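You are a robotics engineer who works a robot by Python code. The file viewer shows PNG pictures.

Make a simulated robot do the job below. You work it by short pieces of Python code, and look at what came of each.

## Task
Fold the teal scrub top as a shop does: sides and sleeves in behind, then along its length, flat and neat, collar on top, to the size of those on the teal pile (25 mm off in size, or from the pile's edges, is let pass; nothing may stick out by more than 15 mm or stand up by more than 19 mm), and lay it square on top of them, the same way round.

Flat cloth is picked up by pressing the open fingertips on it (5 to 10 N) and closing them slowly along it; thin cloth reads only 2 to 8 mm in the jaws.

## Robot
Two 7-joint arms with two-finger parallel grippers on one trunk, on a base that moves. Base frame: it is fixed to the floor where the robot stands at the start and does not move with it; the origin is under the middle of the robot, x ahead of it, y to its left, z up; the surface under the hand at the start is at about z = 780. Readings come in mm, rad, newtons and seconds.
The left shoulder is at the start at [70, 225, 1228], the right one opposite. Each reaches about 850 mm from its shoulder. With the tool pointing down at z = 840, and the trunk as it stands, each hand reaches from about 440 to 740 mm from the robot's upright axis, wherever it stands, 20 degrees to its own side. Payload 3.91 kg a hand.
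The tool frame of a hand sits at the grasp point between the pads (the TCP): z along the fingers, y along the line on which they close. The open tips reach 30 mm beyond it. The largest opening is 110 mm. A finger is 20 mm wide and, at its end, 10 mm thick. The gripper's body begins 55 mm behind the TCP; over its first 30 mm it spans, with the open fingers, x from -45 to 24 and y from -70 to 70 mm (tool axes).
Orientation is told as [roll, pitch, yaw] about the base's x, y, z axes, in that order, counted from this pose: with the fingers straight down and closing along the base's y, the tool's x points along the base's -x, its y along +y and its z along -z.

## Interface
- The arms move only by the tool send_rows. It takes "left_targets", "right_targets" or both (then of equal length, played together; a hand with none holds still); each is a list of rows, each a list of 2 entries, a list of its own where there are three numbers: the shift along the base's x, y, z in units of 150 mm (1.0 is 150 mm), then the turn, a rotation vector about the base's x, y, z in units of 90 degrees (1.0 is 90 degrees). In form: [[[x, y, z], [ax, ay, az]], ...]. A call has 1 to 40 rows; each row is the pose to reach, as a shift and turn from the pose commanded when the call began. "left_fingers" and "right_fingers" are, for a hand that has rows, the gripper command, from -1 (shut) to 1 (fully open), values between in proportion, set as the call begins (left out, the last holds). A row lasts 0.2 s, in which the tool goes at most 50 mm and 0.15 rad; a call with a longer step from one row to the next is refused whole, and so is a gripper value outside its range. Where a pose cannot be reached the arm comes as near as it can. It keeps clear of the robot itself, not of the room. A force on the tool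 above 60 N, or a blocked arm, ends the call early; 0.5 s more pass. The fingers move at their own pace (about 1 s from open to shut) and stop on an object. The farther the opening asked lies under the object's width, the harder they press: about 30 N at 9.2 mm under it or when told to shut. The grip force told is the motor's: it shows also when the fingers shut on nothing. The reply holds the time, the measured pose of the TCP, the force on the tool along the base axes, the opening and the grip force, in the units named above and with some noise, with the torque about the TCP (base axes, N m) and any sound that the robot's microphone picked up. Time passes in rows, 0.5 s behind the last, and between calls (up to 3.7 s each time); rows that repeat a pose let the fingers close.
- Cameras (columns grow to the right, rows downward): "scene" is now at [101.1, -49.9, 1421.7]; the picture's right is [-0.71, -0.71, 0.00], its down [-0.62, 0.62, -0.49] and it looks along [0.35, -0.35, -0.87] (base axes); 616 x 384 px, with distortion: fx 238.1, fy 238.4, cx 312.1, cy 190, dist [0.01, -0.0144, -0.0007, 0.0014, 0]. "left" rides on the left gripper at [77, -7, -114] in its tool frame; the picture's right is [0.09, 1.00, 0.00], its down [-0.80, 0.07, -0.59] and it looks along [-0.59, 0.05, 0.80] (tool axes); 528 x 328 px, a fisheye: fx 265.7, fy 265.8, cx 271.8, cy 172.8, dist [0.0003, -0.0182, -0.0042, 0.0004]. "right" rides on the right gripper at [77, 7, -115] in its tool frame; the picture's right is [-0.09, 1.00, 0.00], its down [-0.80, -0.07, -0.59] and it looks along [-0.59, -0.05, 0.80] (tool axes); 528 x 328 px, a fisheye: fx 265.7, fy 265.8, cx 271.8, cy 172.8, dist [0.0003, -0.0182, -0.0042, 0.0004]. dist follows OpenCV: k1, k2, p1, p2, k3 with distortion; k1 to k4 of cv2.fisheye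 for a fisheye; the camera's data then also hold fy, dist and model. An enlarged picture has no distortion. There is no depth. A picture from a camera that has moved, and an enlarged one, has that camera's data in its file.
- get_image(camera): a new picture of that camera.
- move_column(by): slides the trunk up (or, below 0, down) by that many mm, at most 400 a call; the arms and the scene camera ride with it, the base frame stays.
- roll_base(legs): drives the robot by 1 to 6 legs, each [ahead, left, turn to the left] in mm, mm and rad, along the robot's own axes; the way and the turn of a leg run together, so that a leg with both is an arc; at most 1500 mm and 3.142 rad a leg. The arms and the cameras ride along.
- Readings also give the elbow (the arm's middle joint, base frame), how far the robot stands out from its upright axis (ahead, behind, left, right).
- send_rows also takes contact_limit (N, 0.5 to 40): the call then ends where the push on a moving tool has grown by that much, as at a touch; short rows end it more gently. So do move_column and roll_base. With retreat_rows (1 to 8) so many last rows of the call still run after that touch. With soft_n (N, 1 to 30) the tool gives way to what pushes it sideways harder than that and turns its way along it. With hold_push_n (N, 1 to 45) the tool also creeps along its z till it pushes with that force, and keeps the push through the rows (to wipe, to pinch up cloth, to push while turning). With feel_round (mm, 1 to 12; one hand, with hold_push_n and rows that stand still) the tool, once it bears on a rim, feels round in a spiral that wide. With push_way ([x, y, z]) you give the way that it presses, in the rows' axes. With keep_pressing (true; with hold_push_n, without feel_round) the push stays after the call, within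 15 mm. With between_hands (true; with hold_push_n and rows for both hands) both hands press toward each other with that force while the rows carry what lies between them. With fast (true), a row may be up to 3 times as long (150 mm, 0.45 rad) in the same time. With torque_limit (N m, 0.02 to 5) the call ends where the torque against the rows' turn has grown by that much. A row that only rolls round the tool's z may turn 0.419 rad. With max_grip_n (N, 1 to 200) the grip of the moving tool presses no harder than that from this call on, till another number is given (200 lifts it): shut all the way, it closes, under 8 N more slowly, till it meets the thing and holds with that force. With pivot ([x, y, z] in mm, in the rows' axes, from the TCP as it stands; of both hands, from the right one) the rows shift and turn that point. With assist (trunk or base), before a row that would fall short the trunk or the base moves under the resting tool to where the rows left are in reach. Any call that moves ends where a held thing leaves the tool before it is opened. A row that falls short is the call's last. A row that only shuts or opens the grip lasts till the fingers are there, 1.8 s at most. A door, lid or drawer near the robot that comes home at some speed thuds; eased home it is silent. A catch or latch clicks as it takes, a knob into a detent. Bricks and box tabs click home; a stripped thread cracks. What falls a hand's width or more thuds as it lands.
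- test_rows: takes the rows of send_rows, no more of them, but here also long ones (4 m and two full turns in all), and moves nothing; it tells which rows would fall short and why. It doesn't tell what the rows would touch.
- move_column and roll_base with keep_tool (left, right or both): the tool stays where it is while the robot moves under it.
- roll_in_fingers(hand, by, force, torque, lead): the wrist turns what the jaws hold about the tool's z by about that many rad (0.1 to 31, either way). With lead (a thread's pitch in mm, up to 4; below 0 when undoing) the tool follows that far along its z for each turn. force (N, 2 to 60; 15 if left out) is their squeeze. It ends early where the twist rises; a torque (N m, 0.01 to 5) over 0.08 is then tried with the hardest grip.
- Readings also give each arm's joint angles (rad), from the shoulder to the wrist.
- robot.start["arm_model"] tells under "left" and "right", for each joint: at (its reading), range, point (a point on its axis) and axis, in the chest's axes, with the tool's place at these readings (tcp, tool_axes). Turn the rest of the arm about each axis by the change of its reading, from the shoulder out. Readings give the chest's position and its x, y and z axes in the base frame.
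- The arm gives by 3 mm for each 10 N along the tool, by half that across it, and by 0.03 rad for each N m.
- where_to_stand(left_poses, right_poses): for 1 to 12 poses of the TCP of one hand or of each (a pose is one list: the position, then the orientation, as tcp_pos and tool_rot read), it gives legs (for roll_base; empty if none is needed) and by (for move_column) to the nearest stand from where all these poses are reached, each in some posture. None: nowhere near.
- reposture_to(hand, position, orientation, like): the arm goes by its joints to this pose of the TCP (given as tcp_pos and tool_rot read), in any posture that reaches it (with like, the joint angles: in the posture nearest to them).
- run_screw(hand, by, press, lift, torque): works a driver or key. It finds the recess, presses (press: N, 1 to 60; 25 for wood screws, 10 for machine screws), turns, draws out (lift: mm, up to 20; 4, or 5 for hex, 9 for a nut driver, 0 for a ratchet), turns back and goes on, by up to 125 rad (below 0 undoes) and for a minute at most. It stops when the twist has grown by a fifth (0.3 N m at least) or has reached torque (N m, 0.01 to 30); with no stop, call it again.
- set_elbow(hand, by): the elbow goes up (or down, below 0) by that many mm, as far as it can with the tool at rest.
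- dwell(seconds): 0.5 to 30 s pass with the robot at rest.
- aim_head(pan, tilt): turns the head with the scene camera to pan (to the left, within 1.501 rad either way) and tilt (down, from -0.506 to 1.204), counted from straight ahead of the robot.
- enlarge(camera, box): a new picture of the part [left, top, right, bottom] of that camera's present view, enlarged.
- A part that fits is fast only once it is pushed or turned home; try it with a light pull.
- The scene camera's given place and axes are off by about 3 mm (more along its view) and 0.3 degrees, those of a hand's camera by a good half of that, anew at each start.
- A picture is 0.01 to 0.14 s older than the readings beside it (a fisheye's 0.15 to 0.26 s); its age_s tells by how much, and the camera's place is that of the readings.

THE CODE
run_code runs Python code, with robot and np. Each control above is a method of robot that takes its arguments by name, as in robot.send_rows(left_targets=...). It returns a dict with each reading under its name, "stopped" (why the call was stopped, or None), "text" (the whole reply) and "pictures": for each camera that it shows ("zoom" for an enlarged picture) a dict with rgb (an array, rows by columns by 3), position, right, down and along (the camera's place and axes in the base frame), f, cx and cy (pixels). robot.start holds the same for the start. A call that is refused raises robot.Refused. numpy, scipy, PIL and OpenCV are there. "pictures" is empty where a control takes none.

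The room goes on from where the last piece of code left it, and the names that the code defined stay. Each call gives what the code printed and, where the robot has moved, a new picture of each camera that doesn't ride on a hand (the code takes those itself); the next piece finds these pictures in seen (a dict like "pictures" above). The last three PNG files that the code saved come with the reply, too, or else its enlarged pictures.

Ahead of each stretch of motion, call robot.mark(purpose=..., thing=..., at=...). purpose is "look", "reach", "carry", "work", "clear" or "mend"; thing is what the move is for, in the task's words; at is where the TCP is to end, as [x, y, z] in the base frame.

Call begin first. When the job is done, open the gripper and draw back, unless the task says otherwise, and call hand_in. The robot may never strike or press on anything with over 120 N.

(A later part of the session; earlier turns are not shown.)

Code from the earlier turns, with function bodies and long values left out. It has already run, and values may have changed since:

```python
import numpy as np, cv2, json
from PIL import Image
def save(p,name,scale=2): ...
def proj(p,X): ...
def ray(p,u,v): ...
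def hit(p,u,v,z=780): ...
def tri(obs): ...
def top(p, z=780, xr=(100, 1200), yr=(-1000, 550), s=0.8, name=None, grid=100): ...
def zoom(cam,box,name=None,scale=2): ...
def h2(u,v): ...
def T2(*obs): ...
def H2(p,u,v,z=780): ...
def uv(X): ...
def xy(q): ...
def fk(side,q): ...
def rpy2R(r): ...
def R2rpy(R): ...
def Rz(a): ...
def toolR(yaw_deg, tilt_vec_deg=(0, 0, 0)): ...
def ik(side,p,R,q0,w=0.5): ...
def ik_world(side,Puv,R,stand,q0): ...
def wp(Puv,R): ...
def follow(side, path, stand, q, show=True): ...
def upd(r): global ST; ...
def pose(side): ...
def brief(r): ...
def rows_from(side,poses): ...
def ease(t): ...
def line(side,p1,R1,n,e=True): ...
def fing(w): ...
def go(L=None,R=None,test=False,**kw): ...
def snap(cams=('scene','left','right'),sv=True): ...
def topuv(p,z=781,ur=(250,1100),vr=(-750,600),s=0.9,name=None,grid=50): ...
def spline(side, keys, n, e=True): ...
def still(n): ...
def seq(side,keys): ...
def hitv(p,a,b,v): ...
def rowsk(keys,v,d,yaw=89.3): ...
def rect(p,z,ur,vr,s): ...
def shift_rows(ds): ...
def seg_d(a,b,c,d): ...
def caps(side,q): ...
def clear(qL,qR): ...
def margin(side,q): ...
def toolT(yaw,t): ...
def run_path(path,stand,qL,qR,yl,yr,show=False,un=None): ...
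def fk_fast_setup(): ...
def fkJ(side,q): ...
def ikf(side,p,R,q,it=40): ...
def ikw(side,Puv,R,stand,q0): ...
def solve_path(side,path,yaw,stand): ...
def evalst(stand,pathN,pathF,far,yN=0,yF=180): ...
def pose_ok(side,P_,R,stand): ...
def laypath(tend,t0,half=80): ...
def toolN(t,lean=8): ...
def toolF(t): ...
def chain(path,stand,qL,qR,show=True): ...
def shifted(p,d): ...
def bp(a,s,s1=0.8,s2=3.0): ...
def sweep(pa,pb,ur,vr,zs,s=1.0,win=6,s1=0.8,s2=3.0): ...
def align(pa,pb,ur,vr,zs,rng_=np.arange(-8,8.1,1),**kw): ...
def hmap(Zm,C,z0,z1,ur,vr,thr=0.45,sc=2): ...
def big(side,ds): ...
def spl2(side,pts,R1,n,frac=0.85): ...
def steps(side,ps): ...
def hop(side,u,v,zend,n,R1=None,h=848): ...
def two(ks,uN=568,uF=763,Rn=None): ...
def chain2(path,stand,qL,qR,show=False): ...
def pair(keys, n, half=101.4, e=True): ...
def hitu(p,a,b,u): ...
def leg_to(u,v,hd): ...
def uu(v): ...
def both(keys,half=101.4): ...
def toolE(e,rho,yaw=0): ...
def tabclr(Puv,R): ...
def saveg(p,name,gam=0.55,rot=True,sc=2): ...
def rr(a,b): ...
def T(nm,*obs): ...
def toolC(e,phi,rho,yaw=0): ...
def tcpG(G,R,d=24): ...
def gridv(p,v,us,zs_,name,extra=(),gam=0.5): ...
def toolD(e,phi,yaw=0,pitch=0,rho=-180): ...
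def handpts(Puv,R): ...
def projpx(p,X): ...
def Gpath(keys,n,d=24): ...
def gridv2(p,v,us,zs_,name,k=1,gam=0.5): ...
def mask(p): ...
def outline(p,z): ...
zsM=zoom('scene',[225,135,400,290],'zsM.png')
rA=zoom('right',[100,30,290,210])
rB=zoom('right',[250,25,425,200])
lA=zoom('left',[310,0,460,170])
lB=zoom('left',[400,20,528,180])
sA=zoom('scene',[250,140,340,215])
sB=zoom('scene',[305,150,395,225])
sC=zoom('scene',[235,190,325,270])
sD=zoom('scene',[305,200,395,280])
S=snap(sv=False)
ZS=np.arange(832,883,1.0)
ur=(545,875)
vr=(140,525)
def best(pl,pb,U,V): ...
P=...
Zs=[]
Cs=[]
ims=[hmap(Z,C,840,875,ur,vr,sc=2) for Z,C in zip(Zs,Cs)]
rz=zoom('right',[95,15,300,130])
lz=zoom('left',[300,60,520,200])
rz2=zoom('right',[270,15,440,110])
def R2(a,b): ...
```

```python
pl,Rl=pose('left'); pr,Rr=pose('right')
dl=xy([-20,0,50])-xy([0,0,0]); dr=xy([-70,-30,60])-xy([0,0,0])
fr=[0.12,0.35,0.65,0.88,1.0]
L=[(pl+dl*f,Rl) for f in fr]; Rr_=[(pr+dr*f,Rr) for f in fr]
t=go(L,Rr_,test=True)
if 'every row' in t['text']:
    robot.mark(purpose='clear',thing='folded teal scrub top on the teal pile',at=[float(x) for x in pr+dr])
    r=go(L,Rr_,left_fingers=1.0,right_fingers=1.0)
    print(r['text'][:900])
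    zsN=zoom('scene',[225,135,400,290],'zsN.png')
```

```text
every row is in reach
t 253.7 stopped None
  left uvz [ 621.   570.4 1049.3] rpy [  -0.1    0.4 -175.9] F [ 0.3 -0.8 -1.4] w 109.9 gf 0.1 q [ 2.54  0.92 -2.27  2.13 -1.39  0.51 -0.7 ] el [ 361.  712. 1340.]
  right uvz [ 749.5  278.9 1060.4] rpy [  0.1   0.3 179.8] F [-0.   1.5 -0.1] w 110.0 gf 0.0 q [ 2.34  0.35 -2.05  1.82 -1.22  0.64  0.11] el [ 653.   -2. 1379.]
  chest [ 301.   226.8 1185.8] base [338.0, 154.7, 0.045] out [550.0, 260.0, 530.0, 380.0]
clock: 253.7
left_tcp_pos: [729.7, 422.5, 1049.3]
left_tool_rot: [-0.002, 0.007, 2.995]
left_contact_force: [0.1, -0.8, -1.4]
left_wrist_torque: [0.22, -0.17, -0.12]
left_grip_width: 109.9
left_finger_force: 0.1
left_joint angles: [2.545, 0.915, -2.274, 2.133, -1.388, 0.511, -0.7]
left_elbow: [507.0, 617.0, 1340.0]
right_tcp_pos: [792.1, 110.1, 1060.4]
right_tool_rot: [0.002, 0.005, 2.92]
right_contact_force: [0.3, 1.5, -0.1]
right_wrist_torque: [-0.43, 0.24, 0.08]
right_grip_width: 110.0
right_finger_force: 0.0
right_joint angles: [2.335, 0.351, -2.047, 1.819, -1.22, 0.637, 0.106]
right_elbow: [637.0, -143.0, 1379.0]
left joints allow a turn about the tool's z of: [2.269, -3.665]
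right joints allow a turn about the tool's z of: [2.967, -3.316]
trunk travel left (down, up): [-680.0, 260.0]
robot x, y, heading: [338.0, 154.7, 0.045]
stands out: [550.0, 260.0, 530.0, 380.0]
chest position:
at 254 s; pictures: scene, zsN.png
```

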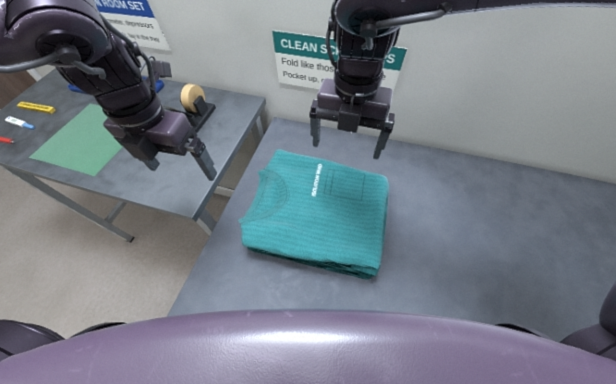

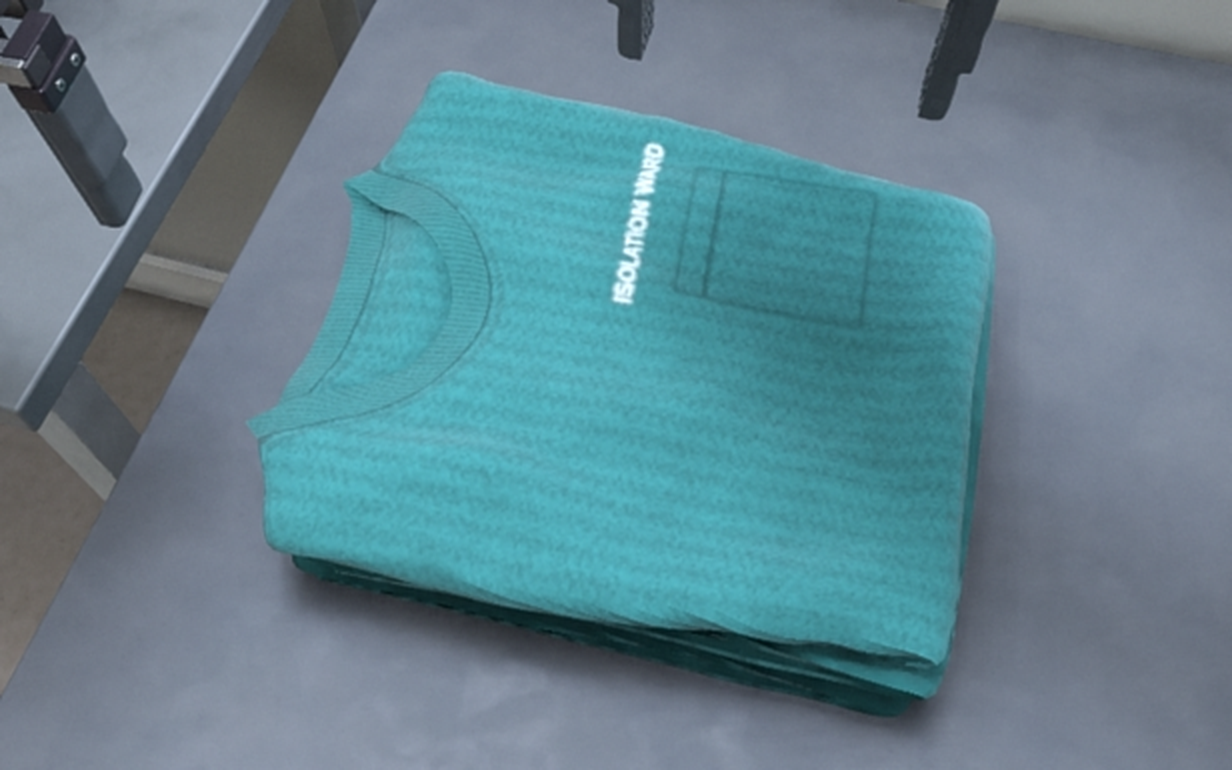

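Request:
hand_in()

```text
Handed in.
```

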